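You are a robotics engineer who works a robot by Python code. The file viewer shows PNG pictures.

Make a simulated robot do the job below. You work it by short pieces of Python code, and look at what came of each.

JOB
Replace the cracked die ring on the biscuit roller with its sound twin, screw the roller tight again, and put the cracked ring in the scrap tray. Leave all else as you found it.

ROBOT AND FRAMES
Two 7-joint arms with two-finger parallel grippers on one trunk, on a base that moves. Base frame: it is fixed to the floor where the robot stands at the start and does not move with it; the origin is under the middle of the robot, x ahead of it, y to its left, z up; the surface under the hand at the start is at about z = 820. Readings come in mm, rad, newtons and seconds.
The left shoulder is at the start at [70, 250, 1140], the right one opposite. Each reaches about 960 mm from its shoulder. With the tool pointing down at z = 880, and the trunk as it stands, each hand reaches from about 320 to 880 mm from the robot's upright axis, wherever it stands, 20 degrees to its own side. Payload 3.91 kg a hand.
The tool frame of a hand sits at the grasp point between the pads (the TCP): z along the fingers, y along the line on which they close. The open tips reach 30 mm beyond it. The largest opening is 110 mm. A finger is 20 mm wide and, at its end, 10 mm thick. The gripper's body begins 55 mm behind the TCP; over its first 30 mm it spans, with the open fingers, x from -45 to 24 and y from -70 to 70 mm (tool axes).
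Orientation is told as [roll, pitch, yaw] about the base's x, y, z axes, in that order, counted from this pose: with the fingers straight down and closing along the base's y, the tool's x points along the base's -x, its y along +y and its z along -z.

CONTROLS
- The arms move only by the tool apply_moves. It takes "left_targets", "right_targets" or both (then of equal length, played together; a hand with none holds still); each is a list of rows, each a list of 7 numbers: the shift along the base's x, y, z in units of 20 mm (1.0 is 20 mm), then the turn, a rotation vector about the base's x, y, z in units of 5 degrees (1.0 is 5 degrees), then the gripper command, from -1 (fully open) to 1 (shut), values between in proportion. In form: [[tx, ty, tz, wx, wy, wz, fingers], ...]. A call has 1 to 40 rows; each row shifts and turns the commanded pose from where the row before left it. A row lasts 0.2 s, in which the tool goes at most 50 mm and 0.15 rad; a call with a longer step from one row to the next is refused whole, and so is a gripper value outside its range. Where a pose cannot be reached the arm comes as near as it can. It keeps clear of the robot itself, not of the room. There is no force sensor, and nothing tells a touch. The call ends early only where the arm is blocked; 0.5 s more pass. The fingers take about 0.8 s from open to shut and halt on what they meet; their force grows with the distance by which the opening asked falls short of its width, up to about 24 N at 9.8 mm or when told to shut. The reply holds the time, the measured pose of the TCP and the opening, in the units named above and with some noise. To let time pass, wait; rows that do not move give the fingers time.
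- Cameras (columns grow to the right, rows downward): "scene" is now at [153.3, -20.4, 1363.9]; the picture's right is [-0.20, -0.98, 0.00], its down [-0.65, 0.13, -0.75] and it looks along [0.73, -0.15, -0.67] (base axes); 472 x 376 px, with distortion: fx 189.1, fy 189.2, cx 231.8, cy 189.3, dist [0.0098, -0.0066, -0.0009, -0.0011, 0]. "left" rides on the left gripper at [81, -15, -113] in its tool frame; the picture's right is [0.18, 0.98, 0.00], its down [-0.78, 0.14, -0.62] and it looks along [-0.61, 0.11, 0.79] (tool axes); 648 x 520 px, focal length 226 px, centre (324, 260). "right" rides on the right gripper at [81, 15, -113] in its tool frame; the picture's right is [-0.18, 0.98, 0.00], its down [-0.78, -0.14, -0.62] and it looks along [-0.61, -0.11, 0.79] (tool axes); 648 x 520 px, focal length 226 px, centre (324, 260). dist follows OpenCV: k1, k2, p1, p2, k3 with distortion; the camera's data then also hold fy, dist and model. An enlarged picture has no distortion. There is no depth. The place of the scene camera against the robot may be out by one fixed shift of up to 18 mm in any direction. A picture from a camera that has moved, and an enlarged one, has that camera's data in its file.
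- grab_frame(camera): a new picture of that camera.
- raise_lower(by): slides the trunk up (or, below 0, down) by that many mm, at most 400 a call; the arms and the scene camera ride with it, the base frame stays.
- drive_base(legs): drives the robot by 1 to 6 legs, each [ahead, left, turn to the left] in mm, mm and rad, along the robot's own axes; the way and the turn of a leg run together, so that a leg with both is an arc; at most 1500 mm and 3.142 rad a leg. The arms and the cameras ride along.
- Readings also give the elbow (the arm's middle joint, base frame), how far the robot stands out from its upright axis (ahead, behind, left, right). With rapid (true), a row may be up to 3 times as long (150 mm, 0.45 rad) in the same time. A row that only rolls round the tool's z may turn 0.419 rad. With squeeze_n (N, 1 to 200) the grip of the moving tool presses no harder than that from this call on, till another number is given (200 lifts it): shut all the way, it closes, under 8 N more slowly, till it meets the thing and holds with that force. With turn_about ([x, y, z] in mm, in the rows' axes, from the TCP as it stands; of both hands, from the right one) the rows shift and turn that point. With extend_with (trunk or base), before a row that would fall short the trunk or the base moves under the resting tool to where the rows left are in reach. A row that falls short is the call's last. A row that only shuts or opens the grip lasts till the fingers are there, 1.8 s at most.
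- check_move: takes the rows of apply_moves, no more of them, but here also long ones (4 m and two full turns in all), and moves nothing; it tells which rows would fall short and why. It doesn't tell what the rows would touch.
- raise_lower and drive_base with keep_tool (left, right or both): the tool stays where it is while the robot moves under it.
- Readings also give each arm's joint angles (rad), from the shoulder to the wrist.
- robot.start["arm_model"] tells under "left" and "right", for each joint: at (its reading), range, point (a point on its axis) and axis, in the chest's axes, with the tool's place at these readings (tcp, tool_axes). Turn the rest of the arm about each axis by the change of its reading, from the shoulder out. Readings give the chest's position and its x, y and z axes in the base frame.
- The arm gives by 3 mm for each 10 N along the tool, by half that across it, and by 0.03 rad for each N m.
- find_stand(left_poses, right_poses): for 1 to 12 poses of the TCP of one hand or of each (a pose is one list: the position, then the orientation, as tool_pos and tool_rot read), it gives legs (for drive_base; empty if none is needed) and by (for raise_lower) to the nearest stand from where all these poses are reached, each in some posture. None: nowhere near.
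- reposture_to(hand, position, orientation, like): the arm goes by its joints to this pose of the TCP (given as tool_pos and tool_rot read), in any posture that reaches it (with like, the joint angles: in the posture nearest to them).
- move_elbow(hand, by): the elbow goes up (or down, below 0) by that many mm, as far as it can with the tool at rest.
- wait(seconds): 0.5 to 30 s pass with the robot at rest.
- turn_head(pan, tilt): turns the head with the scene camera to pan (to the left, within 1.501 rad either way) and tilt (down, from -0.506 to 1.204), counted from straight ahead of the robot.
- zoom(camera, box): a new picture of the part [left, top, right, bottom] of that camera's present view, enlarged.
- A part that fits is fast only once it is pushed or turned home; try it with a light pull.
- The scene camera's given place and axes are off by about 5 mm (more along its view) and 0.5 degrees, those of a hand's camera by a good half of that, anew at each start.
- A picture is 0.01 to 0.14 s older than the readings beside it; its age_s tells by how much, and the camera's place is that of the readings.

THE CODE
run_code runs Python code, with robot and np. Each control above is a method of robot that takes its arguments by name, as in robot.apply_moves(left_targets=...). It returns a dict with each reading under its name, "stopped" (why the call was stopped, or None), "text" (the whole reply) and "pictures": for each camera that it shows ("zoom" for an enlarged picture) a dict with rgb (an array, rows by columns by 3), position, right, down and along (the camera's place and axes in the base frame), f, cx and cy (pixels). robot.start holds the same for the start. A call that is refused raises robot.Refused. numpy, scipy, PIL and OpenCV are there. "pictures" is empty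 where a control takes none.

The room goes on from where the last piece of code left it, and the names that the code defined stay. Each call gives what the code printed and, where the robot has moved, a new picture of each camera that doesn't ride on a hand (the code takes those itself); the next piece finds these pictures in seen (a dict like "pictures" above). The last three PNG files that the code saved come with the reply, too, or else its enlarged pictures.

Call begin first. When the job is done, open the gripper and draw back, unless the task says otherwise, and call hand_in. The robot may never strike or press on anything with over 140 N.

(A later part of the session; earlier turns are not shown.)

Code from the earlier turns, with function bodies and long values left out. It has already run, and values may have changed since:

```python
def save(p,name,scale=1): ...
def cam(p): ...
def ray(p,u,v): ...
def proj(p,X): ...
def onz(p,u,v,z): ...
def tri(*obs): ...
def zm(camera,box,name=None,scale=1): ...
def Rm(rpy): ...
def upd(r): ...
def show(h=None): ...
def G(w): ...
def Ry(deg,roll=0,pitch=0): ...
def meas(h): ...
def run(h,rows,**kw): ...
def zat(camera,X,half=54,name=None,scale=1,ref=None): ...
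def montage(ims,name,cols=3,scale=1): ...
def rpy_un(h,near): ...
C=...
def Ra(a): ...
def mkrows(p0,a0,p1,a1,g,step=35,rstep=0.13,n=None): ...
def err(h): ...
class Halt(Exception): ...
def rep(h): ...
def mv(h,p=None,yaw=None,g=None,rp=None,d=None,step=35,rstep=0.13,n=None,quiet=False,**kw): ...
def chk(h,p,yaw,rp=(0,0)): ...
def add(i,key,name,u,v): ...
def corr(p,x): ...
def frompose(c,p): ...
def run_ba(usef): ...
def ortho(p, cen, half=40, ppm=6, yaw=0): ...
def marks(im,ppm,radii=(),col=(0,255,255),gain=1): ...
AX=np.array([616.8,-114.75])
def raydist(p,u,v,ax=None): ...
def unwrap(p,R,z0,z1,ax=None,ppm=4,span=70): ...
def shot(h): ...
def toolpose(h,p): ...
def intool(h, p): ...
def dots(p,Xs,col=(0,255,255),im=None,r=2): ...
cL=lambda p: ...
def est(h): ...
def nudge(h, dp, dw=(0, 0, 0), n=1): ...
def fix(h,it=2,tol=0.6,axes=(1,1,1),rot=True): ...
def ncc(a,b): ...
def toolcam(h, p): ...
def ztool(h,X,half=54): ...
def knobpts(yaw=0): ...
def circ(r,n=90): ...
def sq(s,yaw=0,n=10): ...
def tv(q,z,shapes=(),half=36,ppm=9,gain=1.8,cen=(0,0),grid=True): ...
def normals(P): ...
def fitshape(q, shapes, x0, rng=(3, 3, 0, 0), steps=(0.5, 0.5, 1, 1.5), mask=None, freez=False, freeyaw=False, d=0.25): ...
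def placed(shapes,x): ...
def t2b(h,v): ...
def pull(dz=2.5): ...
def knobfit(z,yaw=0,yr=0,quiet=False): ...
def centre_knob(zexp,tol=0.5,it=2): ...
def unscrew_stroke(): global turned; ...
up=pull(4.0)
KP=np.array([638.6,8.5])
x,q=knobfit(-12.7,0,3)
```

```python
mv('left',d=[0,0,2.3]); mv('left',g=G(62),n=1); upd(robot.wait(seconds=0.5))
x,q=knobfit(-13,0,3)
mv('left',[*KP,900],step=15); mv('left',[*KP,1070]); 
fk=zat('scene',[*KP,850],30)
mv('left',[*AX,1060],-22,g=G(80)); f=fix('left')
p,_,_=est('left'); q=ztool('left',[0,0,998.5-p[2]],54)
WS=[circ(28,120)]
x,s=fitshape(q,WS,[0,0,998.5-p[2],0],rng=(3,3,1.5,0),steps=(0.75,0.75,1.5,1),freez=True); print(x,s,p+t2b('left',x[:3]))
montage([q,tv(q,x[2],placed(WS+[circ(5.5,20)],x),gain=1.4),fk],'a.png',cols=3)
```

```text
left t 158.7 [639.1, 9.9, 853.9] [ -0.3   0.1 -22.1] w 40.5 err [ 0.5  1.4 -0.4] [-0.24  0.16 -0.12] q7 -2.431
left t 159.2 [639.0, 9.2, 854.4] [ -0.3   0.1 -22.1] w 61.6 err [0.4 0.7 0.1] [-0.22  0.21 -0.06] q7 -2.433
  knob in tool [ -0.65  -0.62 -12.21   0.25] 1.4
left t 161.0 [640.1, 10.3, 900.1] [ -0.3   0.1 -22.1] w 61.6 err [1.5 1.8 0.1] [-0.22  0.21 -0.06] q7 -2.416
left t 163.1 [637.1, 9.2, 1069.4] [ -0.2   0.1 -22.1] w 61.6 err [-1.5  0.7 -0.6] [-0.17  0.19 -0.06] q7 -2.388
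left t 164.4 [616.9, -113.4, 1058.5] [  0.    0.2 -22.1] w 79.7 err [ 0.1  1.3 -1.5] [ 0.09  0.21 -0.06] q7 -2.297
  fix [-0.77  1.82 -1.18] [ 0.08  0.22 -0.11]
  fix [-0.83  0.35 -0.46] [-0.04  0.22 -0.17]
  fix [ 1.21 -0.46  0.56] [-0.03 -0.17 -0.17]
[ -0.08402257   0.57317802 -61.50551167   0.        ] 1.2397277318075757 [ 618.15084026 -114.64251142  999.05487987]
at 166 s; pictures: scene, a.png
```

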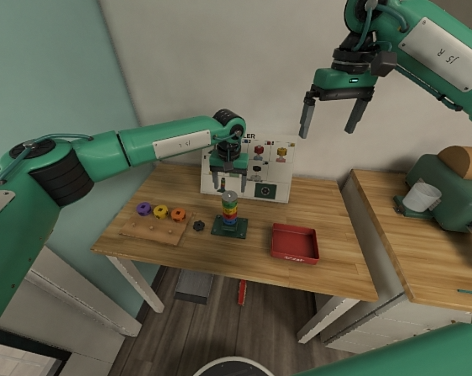

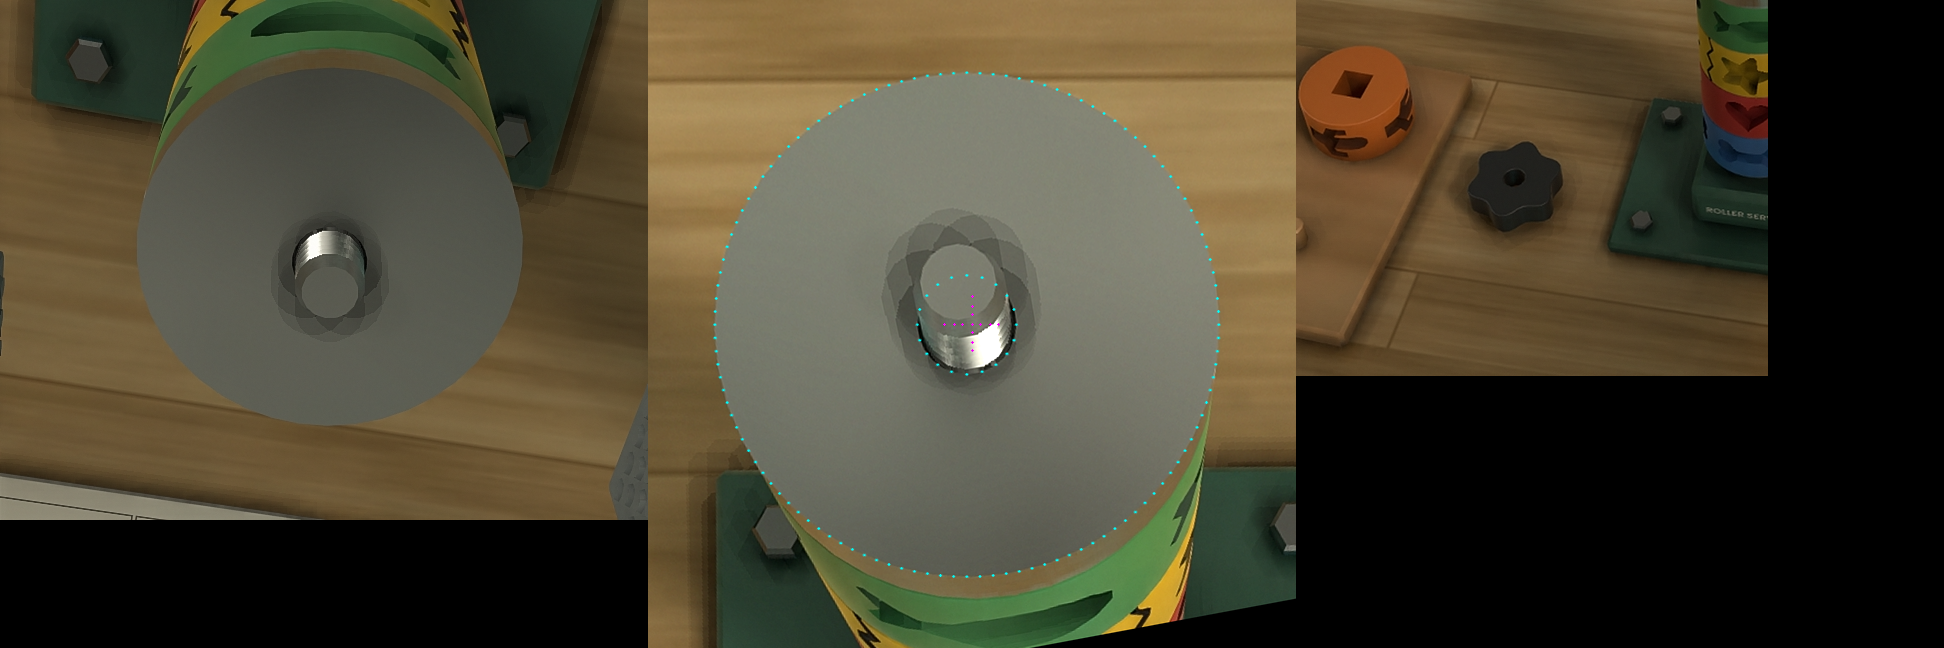

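```python
def discfit(z,shapes=None,rng=(3,3,3,0),yaw=0,freeyaw=False,mask=None,quiet=False,half=None,cen=(0,0)):
    shapes=WS if shapes is None else shapes
    half=half or int(max(54,226*38/np.hypot(82,121-z)+4))
    q=ztool('left',[cen[0],cen[1],z],half)
    x,s=fitshape(q,shapes,[cen[0],cen[1],z,yaw],rng=rng,steps=(0.75,0.75,1.5,2),freez=True,freeyaw=freeyaw,mask=mask)
    if not quiet: print('  in tool',x.round(2),round(s,2))
    return x,q
def centre(zexp,tol=0.4,ztol=0.5,it=3,**kw):
    for i in range(it+1):
        x,q=discfit(zexp,**kw)
        if (np.hypot(x[0],x[1])<tol and abs(x[2]-zexp)<ztol) or i==it: break
        nudge('left',t2b('left',[x[0]*0.8,x[1]*0.8,(x[2]-zexp)*0.8]))
    return x,q
mv('left',[*AX,1021.5],g=G(72),step=15)
x,q=centre(-22.7)
ia=tv(q,x[2],placed(WS,x),gain=1.4)
mv('left',g=1,n=1); upd(robot.wait(seconds=0.5)); rep('left')
x,q=discfit(-22.7)
montage([ia,q,zat('scene',[*AX,1000],26)],'a.png',cols=3)
```

```text
left t 167.0 [617.5, -115.6, 1022.5] [  0.1  -0.1 -22.3] w 71.8 err [ 0.7 -0.8  1. ] [ 0.03 -0.07 -0.29] q7 -2.297
  in tool [ -0.12   0.53 -24.15   0.  ] 1.32
  in tool [ -0.49  -0.85 -23.81   0.  ] 1.33
  in tool [ -0.27  -0.48 -23.     0.  ] 1.34
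  in tool [ 1.000e-02 -3.000e-02 -2.293e+01  0.000e+00] 1.33
left t 169.2 [617.1, -115.9, 1022.2] [ -0.1   0.1 -22.1] w 55.5 err [ 0.3 -1.2  0.7] [-0.01  0.13 -0.12] q7 -2.3
left t 169.7 [617.1, -115.9, 1022.2] [ -0.1   0.1 -22.1] w 55.5 err [ 0.3 -1.2  0.7] [-0.01  0.13 -0.12] q7 -2.3
  in tool [  0.47  -0.18 -22.96   0.  ] 1.43
at 170 s; pictures: scene, a.png
```

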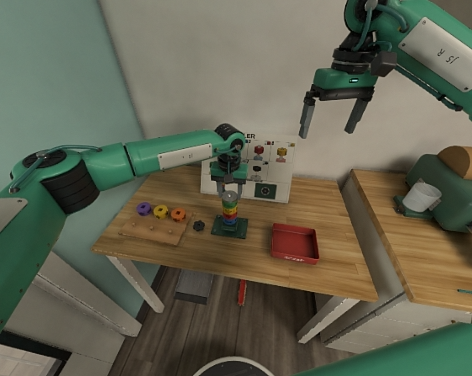

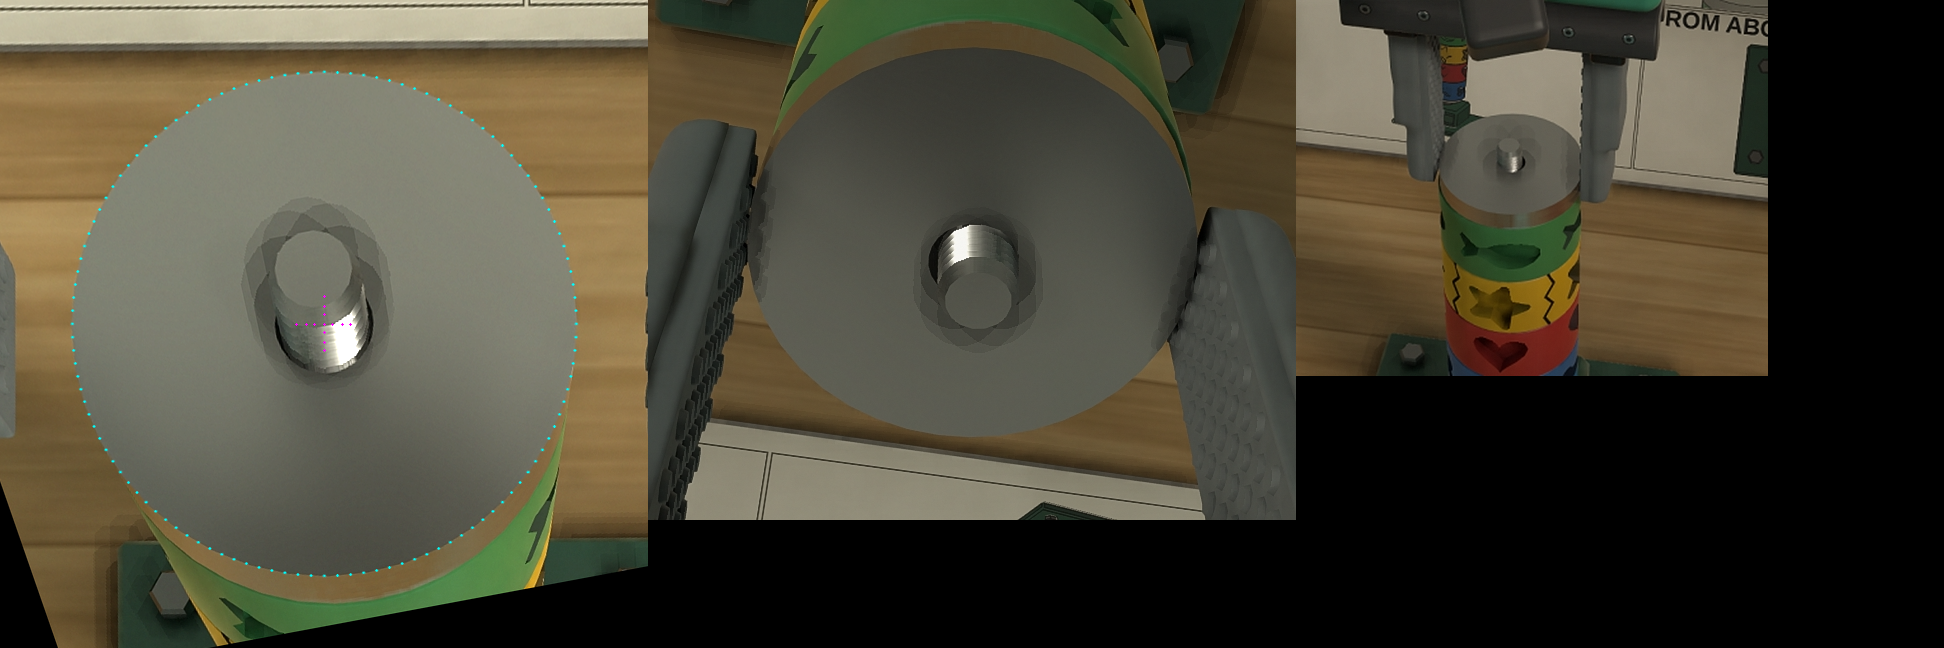

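```python
mv('left',d=[0,0,6],step=3); x,q1=discfit(-22.7); s1_=zat('scene',[*AX,1000],26)
mv('left',d=[0,0,8],step=3); x,q2=discfit(-22.7); s2_=zat('scene',[*AX,1000],26)
montage([q1,s1_,q2,s2_],'a.png',cols=2)
```

```text
left t 170.4 [618.5, -115.9, 1026.4] [  0.3   0.1 -22.2] w 55.5 err [ 1.7 -1.2 -1.1] [ 0.31 -0.   -0.17] q7 -2.299
  in tool [  0.47  -0.18 -22.95   0.  ] 1.47
left t 171.3 [617.4, -115.5, 1034.9] [  0.2   0.1 -22.2] w 55.5 err [ 0.6 -0.8 -0.6] [ 0.26  0.02 -0.17] q7 -2.3
  in tool [  0.47  -0.18 -22.96   0.  ] 1.51
at 171 s; pictures: scene, a.png
```

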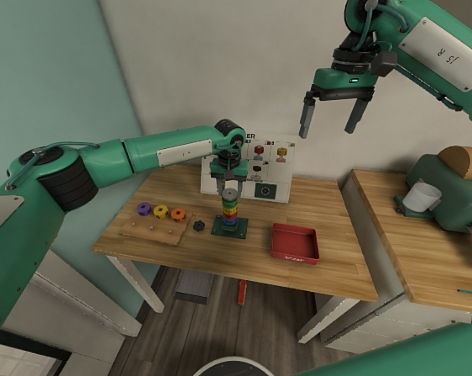

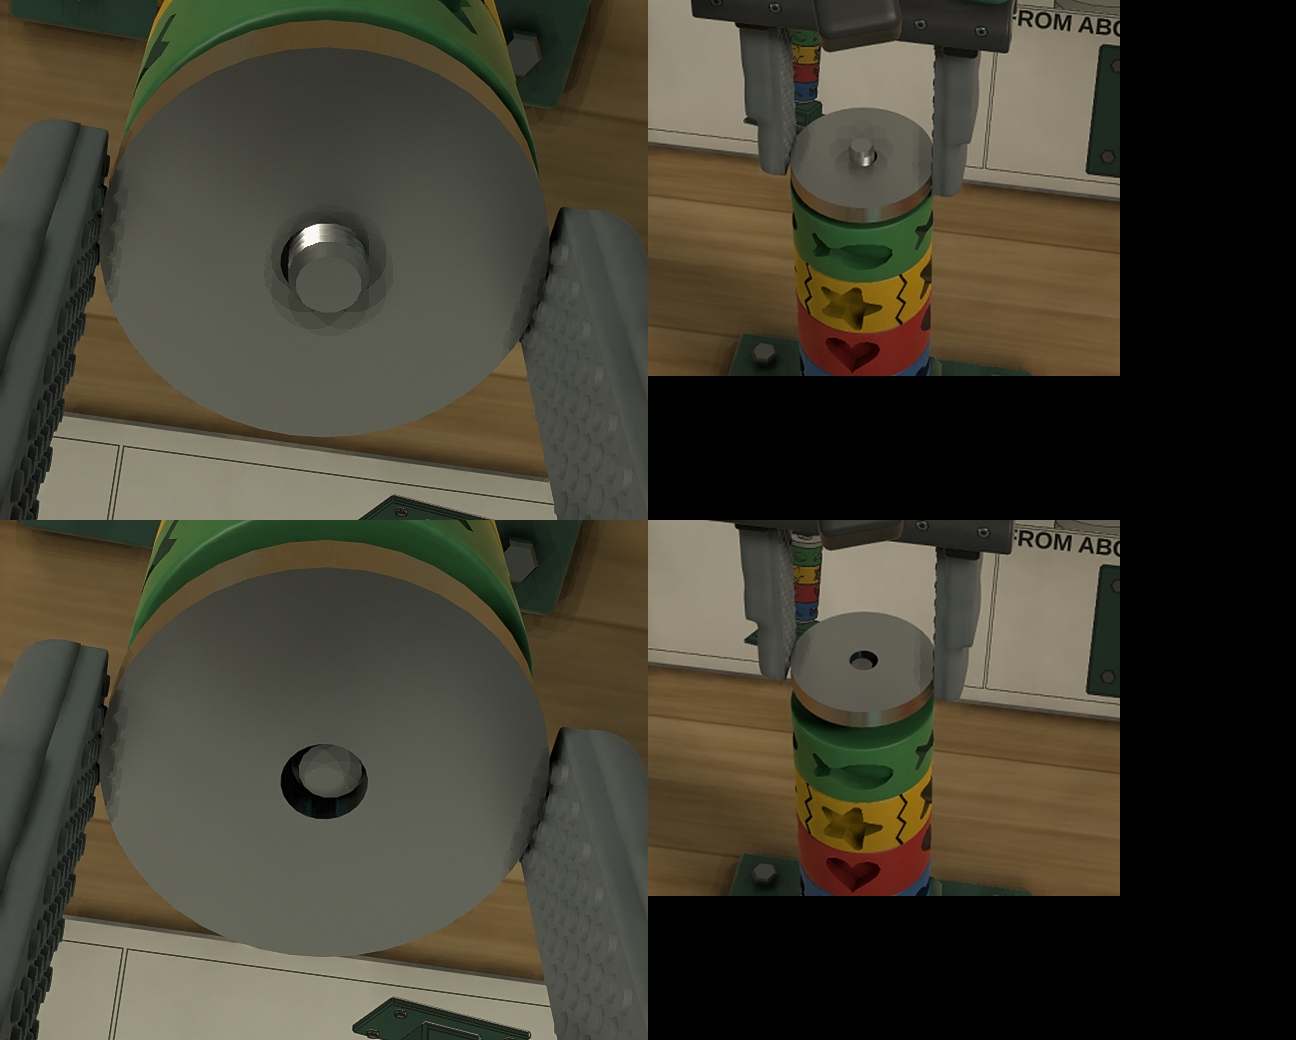

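```python
mv('left',d=[0,0,12],step=4); mv('left',[*AX,1070],step=15)
WP=np.array([556.3,31.3])
mv('left',[*WP,1070]); mv('left',[*WP,870],step=30); fix('left',it=1)
mv('left',[*WP,854],step=8)
def touch(n=5,dz=-1.5,thr=1.6):
    for i in range(n):
        mv('left',d=[0,0,dz],quiet=True); p,_,_=est('left'); e=p[2]-C['left']['p'][2]; print('  z',p.round(2),'lag',round(e,2))
        if e>thr: return e
    return None
e=touch()
x,q=discfit(-22.7)
montage([shot('left'),zat('scene',[*WP,850],30)],'a.png',cols=2,scale=1.2)
```

```text
left t 172.4 [615.9, -114.4, 1047.3] [  0.2   0.1 -22.2] w 55.5 err [-0.9  0.3 -0.2] [ 0.26  0.02 -0.17] q7 -2.299
left t 173.1 [616.3, -115.1, 1069.1] [  0.2   0.1 -22.2] w 55.5 err [-0.5 -0.3 -0.9] [ 0.26  0.02 -0.17] q7 -2.299
left t 174.7 [556.3, 30.9, 1067.9] [  0.1  -0.1 -22.1] w 55.5 err [ 0.  -0.4 -2.1] [ 0.08 -0.1  -0.12] q7 -2.19
left t 177.2 [556.2, 29.5, 869.3] [  0.1  -0.2 -22.1] w 55.5 err [-0.1 -1.8 -0.7] [ 0.04 -0.2  -0.12] q7 -2.211
  fix [ 0.7  -1.86 -1.21] [ 0.04 -0.17 -0.13]
  fix [ 0.35 -0.59  0.15] [ 0.02 -0.08  0.26]
left t 178.7 [557.6, 30.7, 852.5] [ -0.1  -0.1 -21.8] w 55.5 err [ 1.3 -0.6 -1.5] [-0.07 -0.03  0.23] q7 -2.211
  z [557.18  31.51 852.  ] lag -0.5
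  z [557.    30.63 851.66] lag 0.66
  z [556.98  30.63 851.66] lag 2.16
  in tool [  0.45  -0.16 -22.94   0.  ] 1.94
at 181 s; pictures: scene, a.png
```

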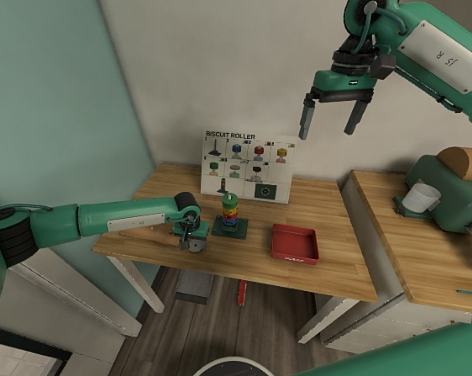

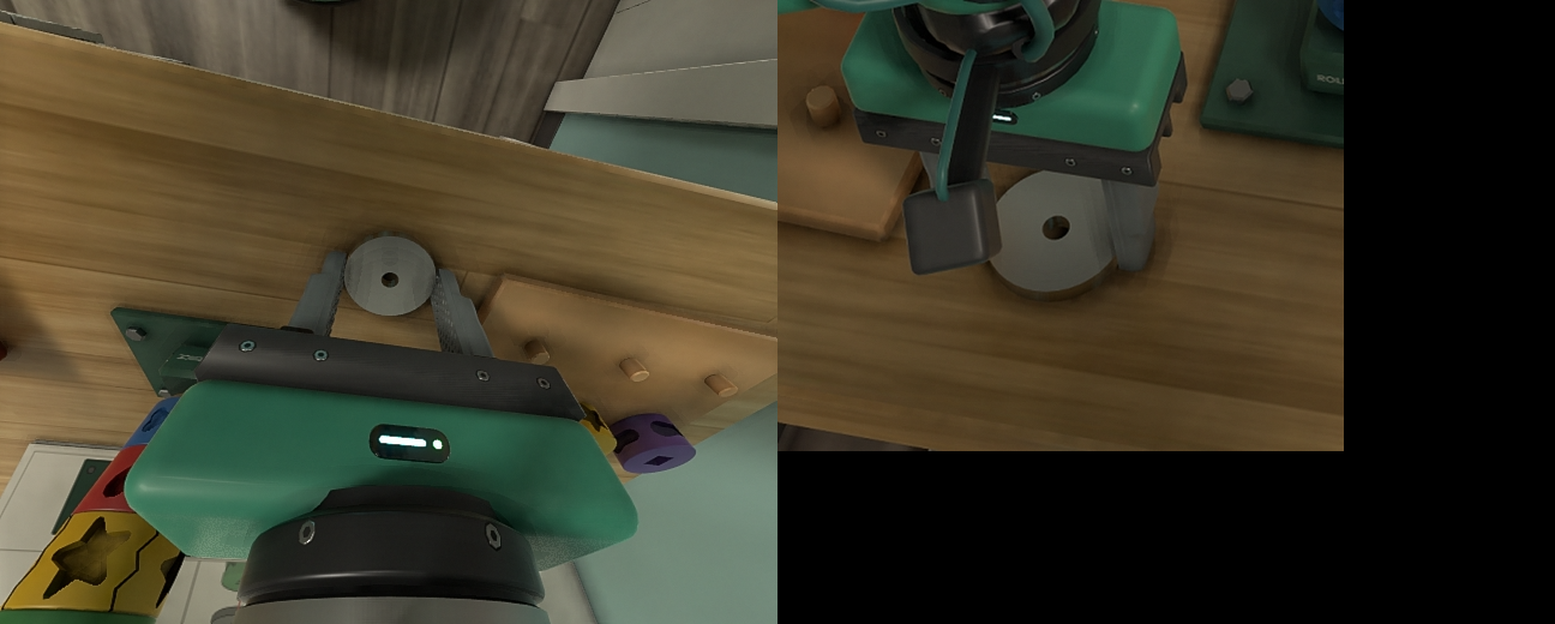

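```python
mv('left',d=[0,0,2.5],quiet=True); mv('left',g=G(70),n=1); upd(robot.wait(seconds=0.5))
x,q=discfit(-22.7)
mv('left',[*WP,900],step=15); mv('left',[*WP,1070]); 
fk=zat('scene',[600,20,850],30)
mv('left',[*AX,1045],-22,g=G(76)); f=fix('left',it=1)
p,_,_=est('left')
RS=[circ(27.8,120),sq(17,0,12)]
x,q=discfit(990.5-p[2],RS,rng=(3,3,1.5,4),freeyaw=True); print(p+t2b('left',x[:3]),rpy_un('left',0))
montage([q,tv(q,x[2],placed(RS,x),gain=1.6),fk],'a.png',cols=3)
q=ztool('left',[0,0,x[2]],27); save(q,'b.png',1.4)
```

```text
left t 181.5 [557.5, 31.5, 851.3] [ -0.1   0.1 -21.8] w 69.3 err [ 1.2  0.2 -0.7] [-0.03  0.07  0.23] q7 -2.215
  in tool [  0.29  -0.52 -22.84   0.  ] 2.25
left t 183.2 [555.8, 33.7, 899.3] [ -0.1  -0.1 -21.8] w 69.3 err [-0.5  2.4 -0.7] [-0.07 -0.03  0.23] q7 -2.197
left t 185.3 [556.9, 30.4, 1071.3] [ -0.1   0.1 -21.8] w 69.3 err [ 0.6 -0.9  1.3] [-0.03  0.07  0.23] q7 -2.183
left t 186.8 [617.7, -113.8, 1047.1] [  0.1   0.3 -21.7] w 76.3 err [0.9 1.  2.1] [0.21 0.22 0.28] q7 -2.29
  fix [0.34 1.34 1.47] [0.22 0.17 0.26]
  fix [-1.24  1.13 -0.33] [-0.25 -0.16 -0.05]
  in tool [  1.66   0.84 -56.17   1.  ] 1.44
[ 617.40925837 -113.46722103  988.50117898] [ -0.22918312  -0.2864789  -22.00157933]
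at 187 s; pictures: scene, a.png, b.png
```

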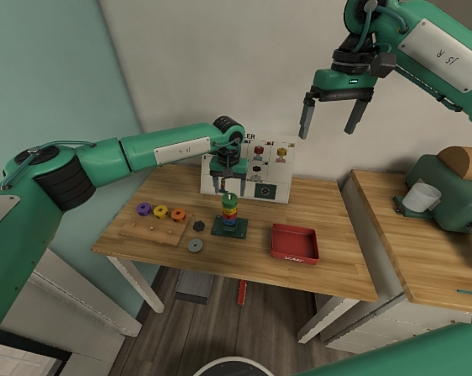

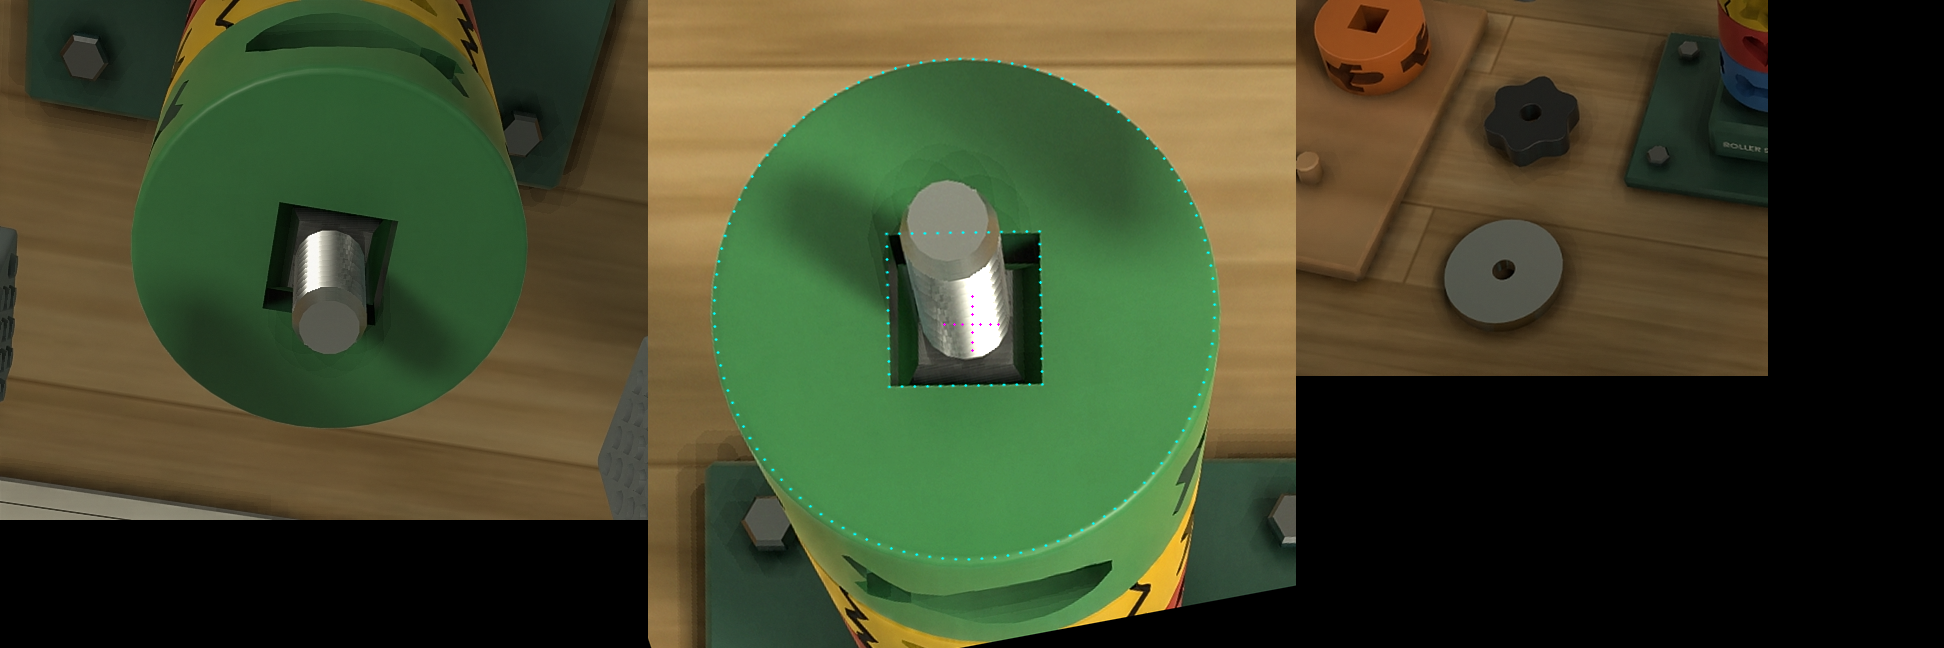

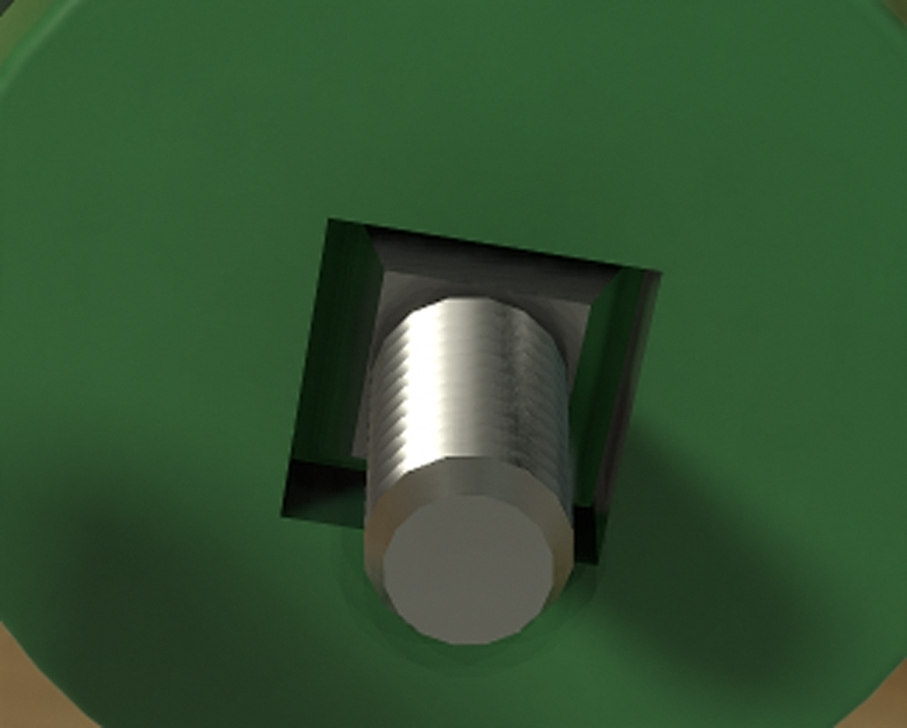

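```python
RS=[circ(27.55,120),sq(16.8,0,14)]
mv('left',[*AX,997.5],-21.3,g=G(72),step=15)
x,q=centre(-7,shapes=RS,rng=(3,3,1.5,2),freeyaw=True,ztol=0.9); print(est('left')[0])
ia=tv(q,x[2],placed(RS,x),gain=1.4)
mv('left',g=1,n=1); upd(robot.wait(seconds=0.5)); rep('left')
x,q=discfit(-7,RS,freeyaw=True)
mv('left',d=[0,0,8],step=3); x,q2=discfit(-7,RS,freeyaw=True)
montage([ia,q2,zat('scene',[*AX,980],30)],'a.png',cols=3)
```

```text
left t 189.3 [616.5, -114.8, 995.8] [  0.   -0.4 -21.5] w 72.1 err [-0.3 -0.  -1.7] [-0.15 -0.37 -0.24] q7 -2.281
  in tool [ 0.78 -0.13 -4.98  0.17] 1.53
  in tool [ 0.21  0.21 -6.22  0.32] 1.52
[ 615.69208824 -116.35160088  998.36535189]
left t 190.8 [616.8, -115.6, 997.5] [  0.1  -0.4 -21.4] w 54.8 err [ 0.  -0.8  0. ] [-0.09 -0.39 -0.13] q7 -2.283
left t 191.3 [616.8, -115.6, 997.5] [  0.1  -0.4 -21.4] w 54.8 err [ 0.  -0.8  0. ] [-0.09 -0.39 -0.13] q7 -2.281
  in tool [-0.62 -0.22 -6.42  1.06] 1.51
left t 192.2 [617.7, -115.4, 1004.9] [  0.1  -0.2 -21.4] w 54.8 err [ 0.9 -0.7 -0.6] [ 0.04 -0.2  -0.13] q7 -2.285
  in tool [-0.6  -0.21 -6.47 -0.21] 1.56
at 192 s; pictures: scene, a.png
```

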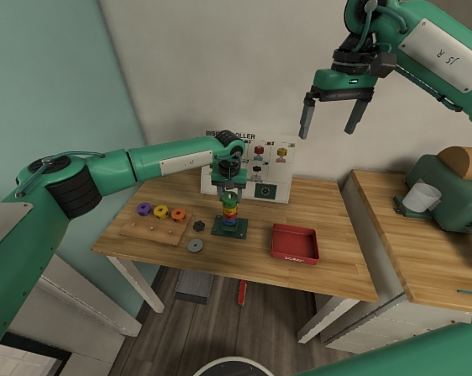

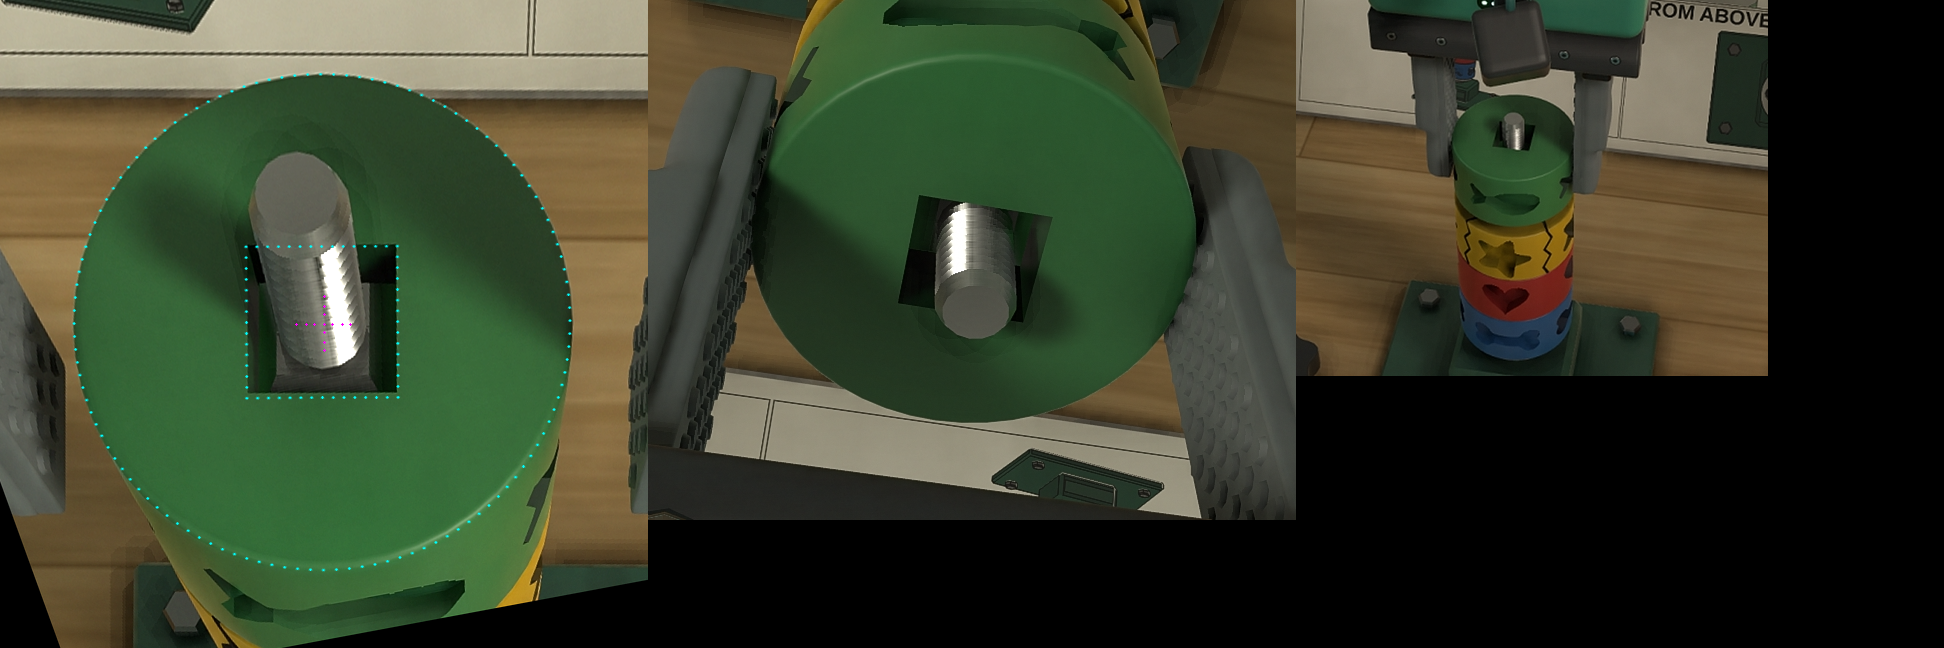

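```python
mv('left',d=[0,0,24],step=4); mv('left',d=[0,0,22],step=5); mv('left',[*AX,1085],step=15)
xg,q=discfit(-7,RS,freeyaw=True)
sh=zat('scene',[*AX,1000],30)
P1=np.array([627.2,120.4])
mv('left',[*P1,1085]); 
mv('left',[*(P1-t2b('left',xg[:2])[:2]),890],step=30); fix('left',it=2)
montage([sh,zat('scene',[*P1,860],26),ztool('left',[0,0,-40],70)],'a.png',cols=3)
```

```text
left t 193.8 [616.7, -114.9, 1029.4] [  0.1  -0.3 -21.5] w 54.8 err [-0.1 -0.2 -0.1] [-0.05 -0.29 -0.19] q7 -2.281
left t 195.1 [617.5, -116.1, 1051.8] [  0.1  -0.3 -21.5] w 54.8 err [ 0.7 -1.3  0.3] [-0.05 -0.29 -0.19] q7 -2.281
left t 196.3 [618.1, -116.8, 1085.9] [  0.1  -0.3 -21.5] w 54.8 err [ 1.3 -2.   0.9] [-0.05 -0.29 -0.19] q7 -2.285
  in tool [ 0.67 -0.07 -7.79  0.  ] 1.79
left t 198.2 [626.9, 119.4, 1086.9] [  0.1  -0.3 -21.5] w 54.8 err [-0.3 -1.   1.9] [-0.05 -0.29 -0.19] q7 -2.454
left t 200.1 [627.6, 119.9, 888.4] [ -0.1  -0.3 -21.5] w 54.8 err [ 1.  -0.8 -1.6] [-0.16 -0.25 -0.19] q7 -2.471
  fix [ 0.77 -0.73 -0.91] [-0.15 -0.29 -0.18]
  fix [ 0.66 -0.53 -0.38] [-0.1  -0.32 -0.18]
  fix [-0.47  0.31  1.76] [0.03 0.25 0.26]
at 201 s; pictures: scene, a.png
```

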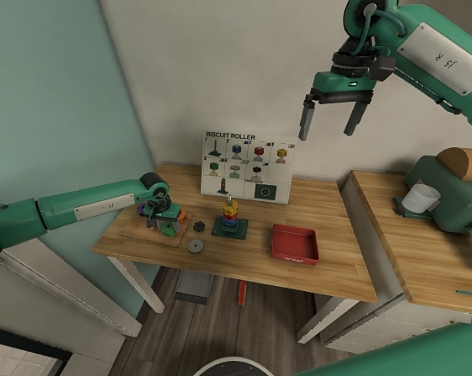

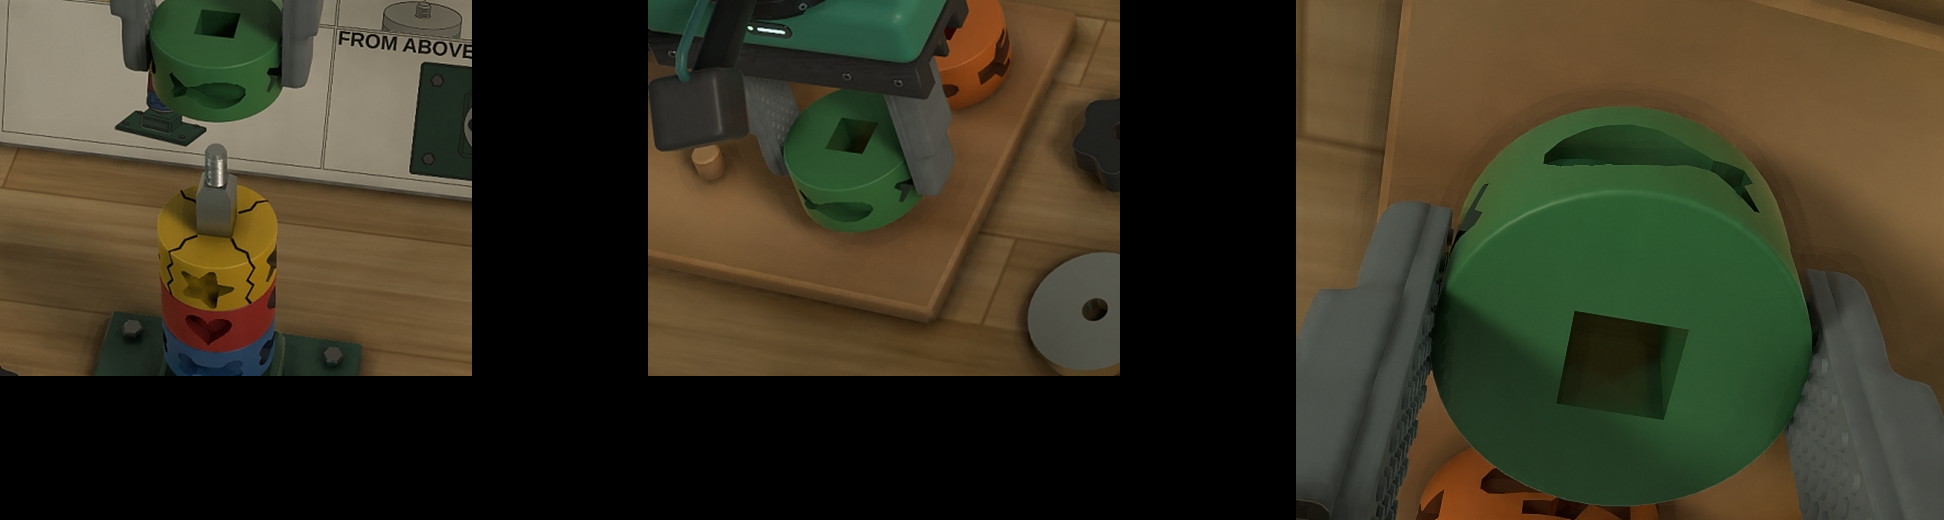

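```python
P=C['left']['p'][:2]
mv('left',[*P,882],step=4); mv('left',[*P,877],step=3)
p,_,_=est('left'); print(p)
assert p[2]<880
mv('left',[*P,870],step=3); e=touch(thr=2.0)
p,_,_=est('left')
if p[2]<870:
    mv('left',d=[0,0,2],quiet=True); mv('left',g=G(72),n=1); upd(robot.wait(seconds=0.5))
    x,q=discfit(-7,RS,freeyaw=True); GP=est('left')[0]+t2b('left',x[:3]); print('green at',GP)
    mv('left',[*P,915],step=15); mv('left',[*P,1075])
    mv('left',[*AX,1050],g=G(76)); f=fix('left',it=1)
    p,_,_=est('left'); x,q=discfit(960.7-p[2],RS,rng=(3,3,1.5,2),freeyaw=True); print(p+t2b('left',x[:3]))
    montage([q,tv(q,x[2],placed(RS,x),gain=1.3),zat('scene',[*P1,860],36)],'a.png',cols=3)
```

```text
left t 201.5 [626.5, 120.9, 882.5] [ -0.1   0.2 -21. ] w 54.8 err [-0.1  0.2  0.5] [-0.02  0.26  0.27] q7 -2.464
left t 202.3 [626.1, 121.7, 878.4] [ -0.1   0.3 -20.9] w 54.8 err [-0.5  1.   1.4] [-0.    0.31  0.44] q7 -2.468
[625.93594625 122.12928657 878.00005206]
left t 203.2 [625.9, 121.1, 870.9] [ -0.1   0.  -21. ] w 54.8 err [-0.7  0.4  0.9] [-0.05  0.02  0.33] q7 -2.466
  z [626.48 121.02 869.37] lag 0.87
  z [626.5  120.57 869.39] lag 2.39
left t 205.1 [625.0, 121.2, 869.1] [ -0.2   0.2 -21. ] w 72.0 err [-1.6  0.5  0.1] [-0.1   0.22  0.27] q7 -2.464
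  in tool [ 0.    0.19 -6.3  -0.15] 1.45
green at [624.69093536 120.8770386  863.1132204 ]
left t 207.0 [624.8, 122.0, 915.4] [ -0.2   0.2 -21. ] w 72.0 err [-1.8  1.3  0.4] [-0.1   0.22  0.27] q7 -2.452
left t 208.5 [625.5, 119.5, 1077.1] [ -0.2   0.2 -21. ] w 72.0 err [-1.1 -1.2  2.1] [-0.1   0.22  0.27] q7 -2.44
left t 210.4 [618.3, -114.9, 1052.2] [  0.    0.2 -21. ] w 76.0 err [ 1.5 -0.2  2.2] [0.08 0.21 0.27] q7 -2.281
  fix [ 0.57 -0.45  1.94] [0.12 0.24 0.31]
  fix [ 0.41  0.16 -0.58] [-0.01  0.15  0.25]
  in tool [-3.000e-02 -5.000e-02 -8.735e+01  5.200e-01] 1.27
[ 617.15898597 -114.62503689  962.07038583]
at 211 s; pictures: scene, a.png
```

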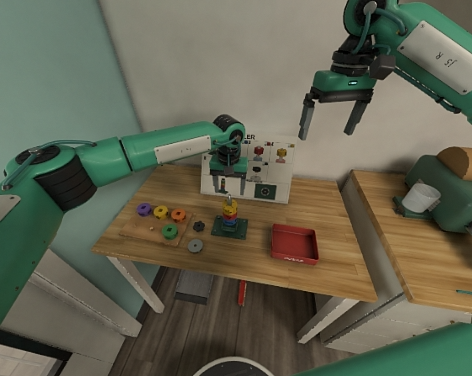

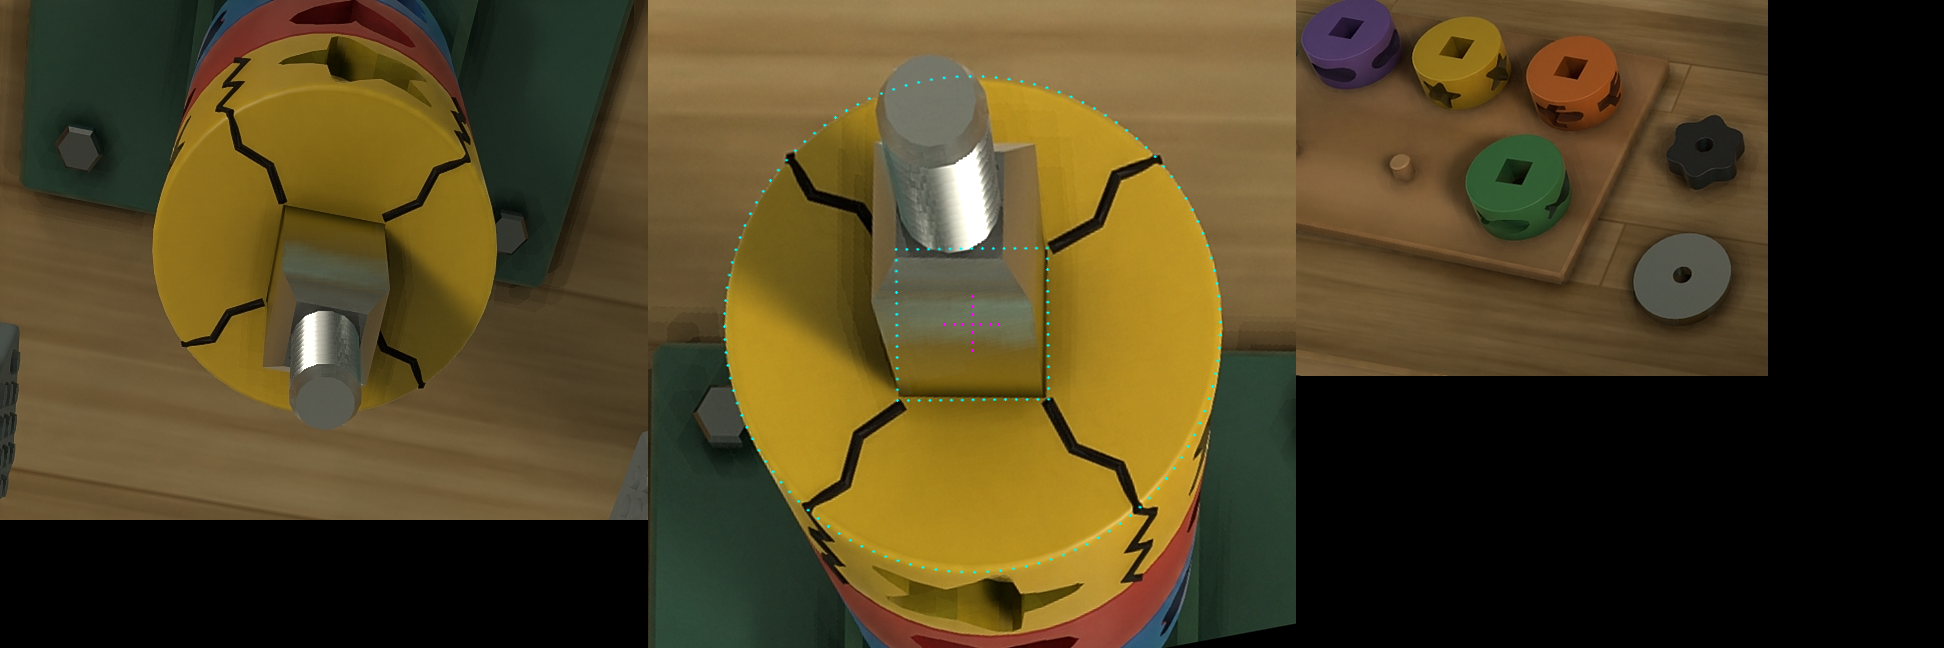

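```python
chk('right',[400,-500,1290],0)
mv('right',[400,-500,1290],0); show('right')
f=shot('left'); save(f,'a.png',1.5); fT=cL(f)
c=C['left']
rows=mkrows(c['p'],c['a'],np.array([490,-320,1080.]),np.array([0,0,-22.]),c['g'])+mkrows(np.array([490,-320,1080.]),np.array([0,0,-22.]),np.array([490,-320,860.]),np.array([0,0,-22.]),c['g'])
print(robot.check_move(left_targets=rows)['text'])
```

```text
every row is in reach
right t 213.1 [403.2, -499.8, 1286.9] [0.2 0.  0.1] w 110.0 err [ 3.2  0.2 -3.1] [ 0.   -0.    0.11] q7 -2.627
right [403.2, -499.8, 1286.9] [0.003, 0.0, 0.002] w 110.0 q [2.887, 1.421, -2.33, 1.923, -1.213, 2.023, -2.627] elb [101.8, -644.3, 1314.6]
left hand would fall short: row 7, 11, 12, 13, 14 (row 7: joint 2 at its end (1 is at the shoulder); short by 33.0 mm and 0.0 rad; no clear posture reaches the last pose from here; it does with the base 0.0 mm ahead and -100.0 to the left; it does with the tool turned by [-0.244, 0.105, 0.0] rad about the base axes; with extend_with the robot looks for a place from which the rows are in reach)
at 213 s; pictures: scene, a.png
```

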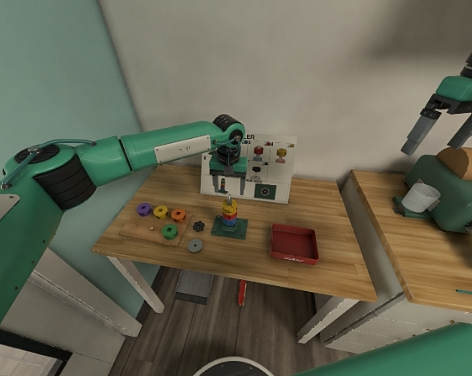

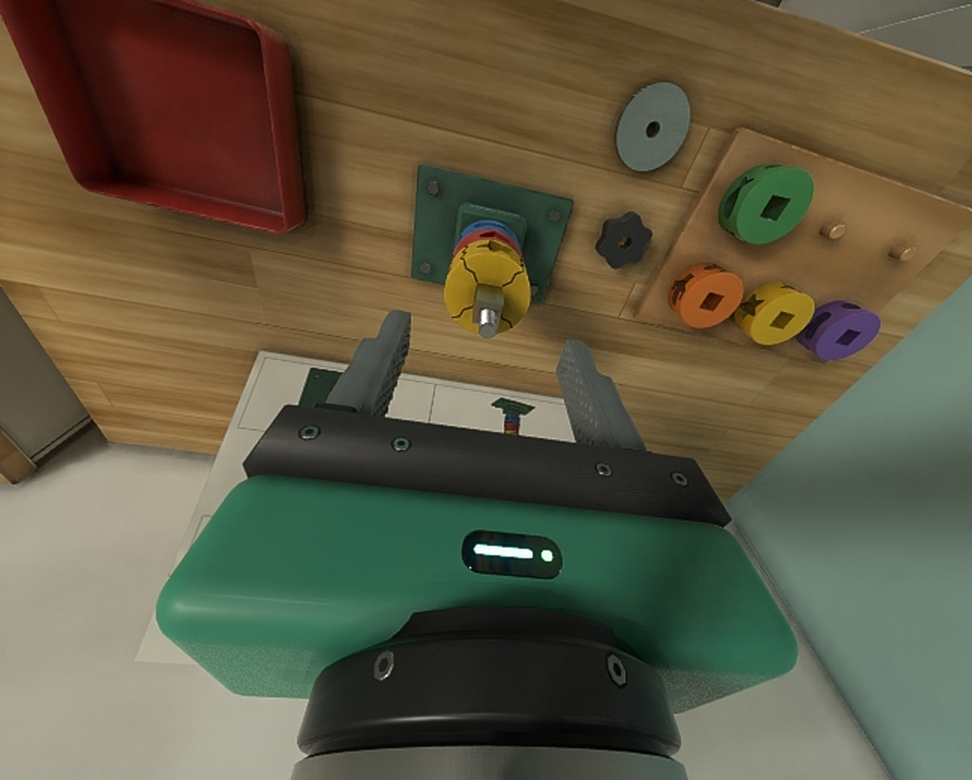

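```python
mv('left',[660,190,1080])
chk('right',[*AX,1100],-21.3)
mv('right',[500,-330,1200],-21.3); mv('right',[*AX,1100]); fix('right',it=1); show('right')
calR=[]
for yaw in (-21.3,-111.3,-201.3):
    mv('right',[*AX,1060],yaw,rstep=0.25); upd(robot.wait(seconds=0.5))
    f=shot('right'); calR.append(dict(f=f,z2=zat('right',[*AX,880],90,ref=f),pose=meas('right')))
mv('right',[*AX,1060],-21.3,rstep=0.25)
montage([c['z2'] for c in calR],'a.png')
```

```text
left t 215.9 [657.9, 191.0, 1079.0] [ -0.1   0.1 -21. ] w 76.0 err [-2.1  1.  -1. ] [-0.07  0.15  0.27] q7 -2.62
every row is in reach
right t 218.2 [499.6, -328.3, 1200.0] [ -0.1   0.  -21.4] w 110.0 err [-0.4  1.7  0. ] [-0.27  0.1  -0.13] q7 -1.948
right t 221.0 [615.7, -110.7, 1102.6] [ -0.1   0.  -21.4] w 110.0 err [-1.1  4.   2.6] [-0.27  0.1  -0.13] q7 -1.758
  fix [-1.58  3.41  1.92] [-0.29  0.06 -0.02]
  fix [ 0.05 -0.82 -1.14] [-0.29  0.12 -0.03]
right [616.5, -115.1, 1100.1] [-0.002, 0.0, -0.374] w 110.0 q [2.03, 0.442, -2.098, 1.625, -1.159, 1.257, -1.763] elb [406.8, -406.6, 1399.7]
right t 222.8 [616.2, -114.7, 1058.9] [ -0.1   0.  -21.4] w 110.0 err [-0.6  0.  -1.1] [-0.27  0.1  -0.13] q7 -1.742
right t 225.5 [616.1, -115.6, 1058.4] [ 1.000e-01 -1.000e-01 -1.115e+02] w 110.0 err [-0.7 -0.8 -1.6] [-0.01  0.13 -0.2 ] q7 -0.195
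right t 227.9 [615.7, -115.5, 1058.4] [ 1.000e-01  2.000e-01 -2.015e+02] w 110.0 err [-1.1 -0.8 -1.6] [-0.01 -0.18 -0.22] q7 1.37
right t 231.4 [616.2, -115.6, 1058.2] [ -0.1  -0.1 -21.3] w 110.0 err [-0.6 -0.8 -1.8] [-0.29  0.05 -0.01] q7 -1.702
at 231 s; pictures: scene, a.png
```

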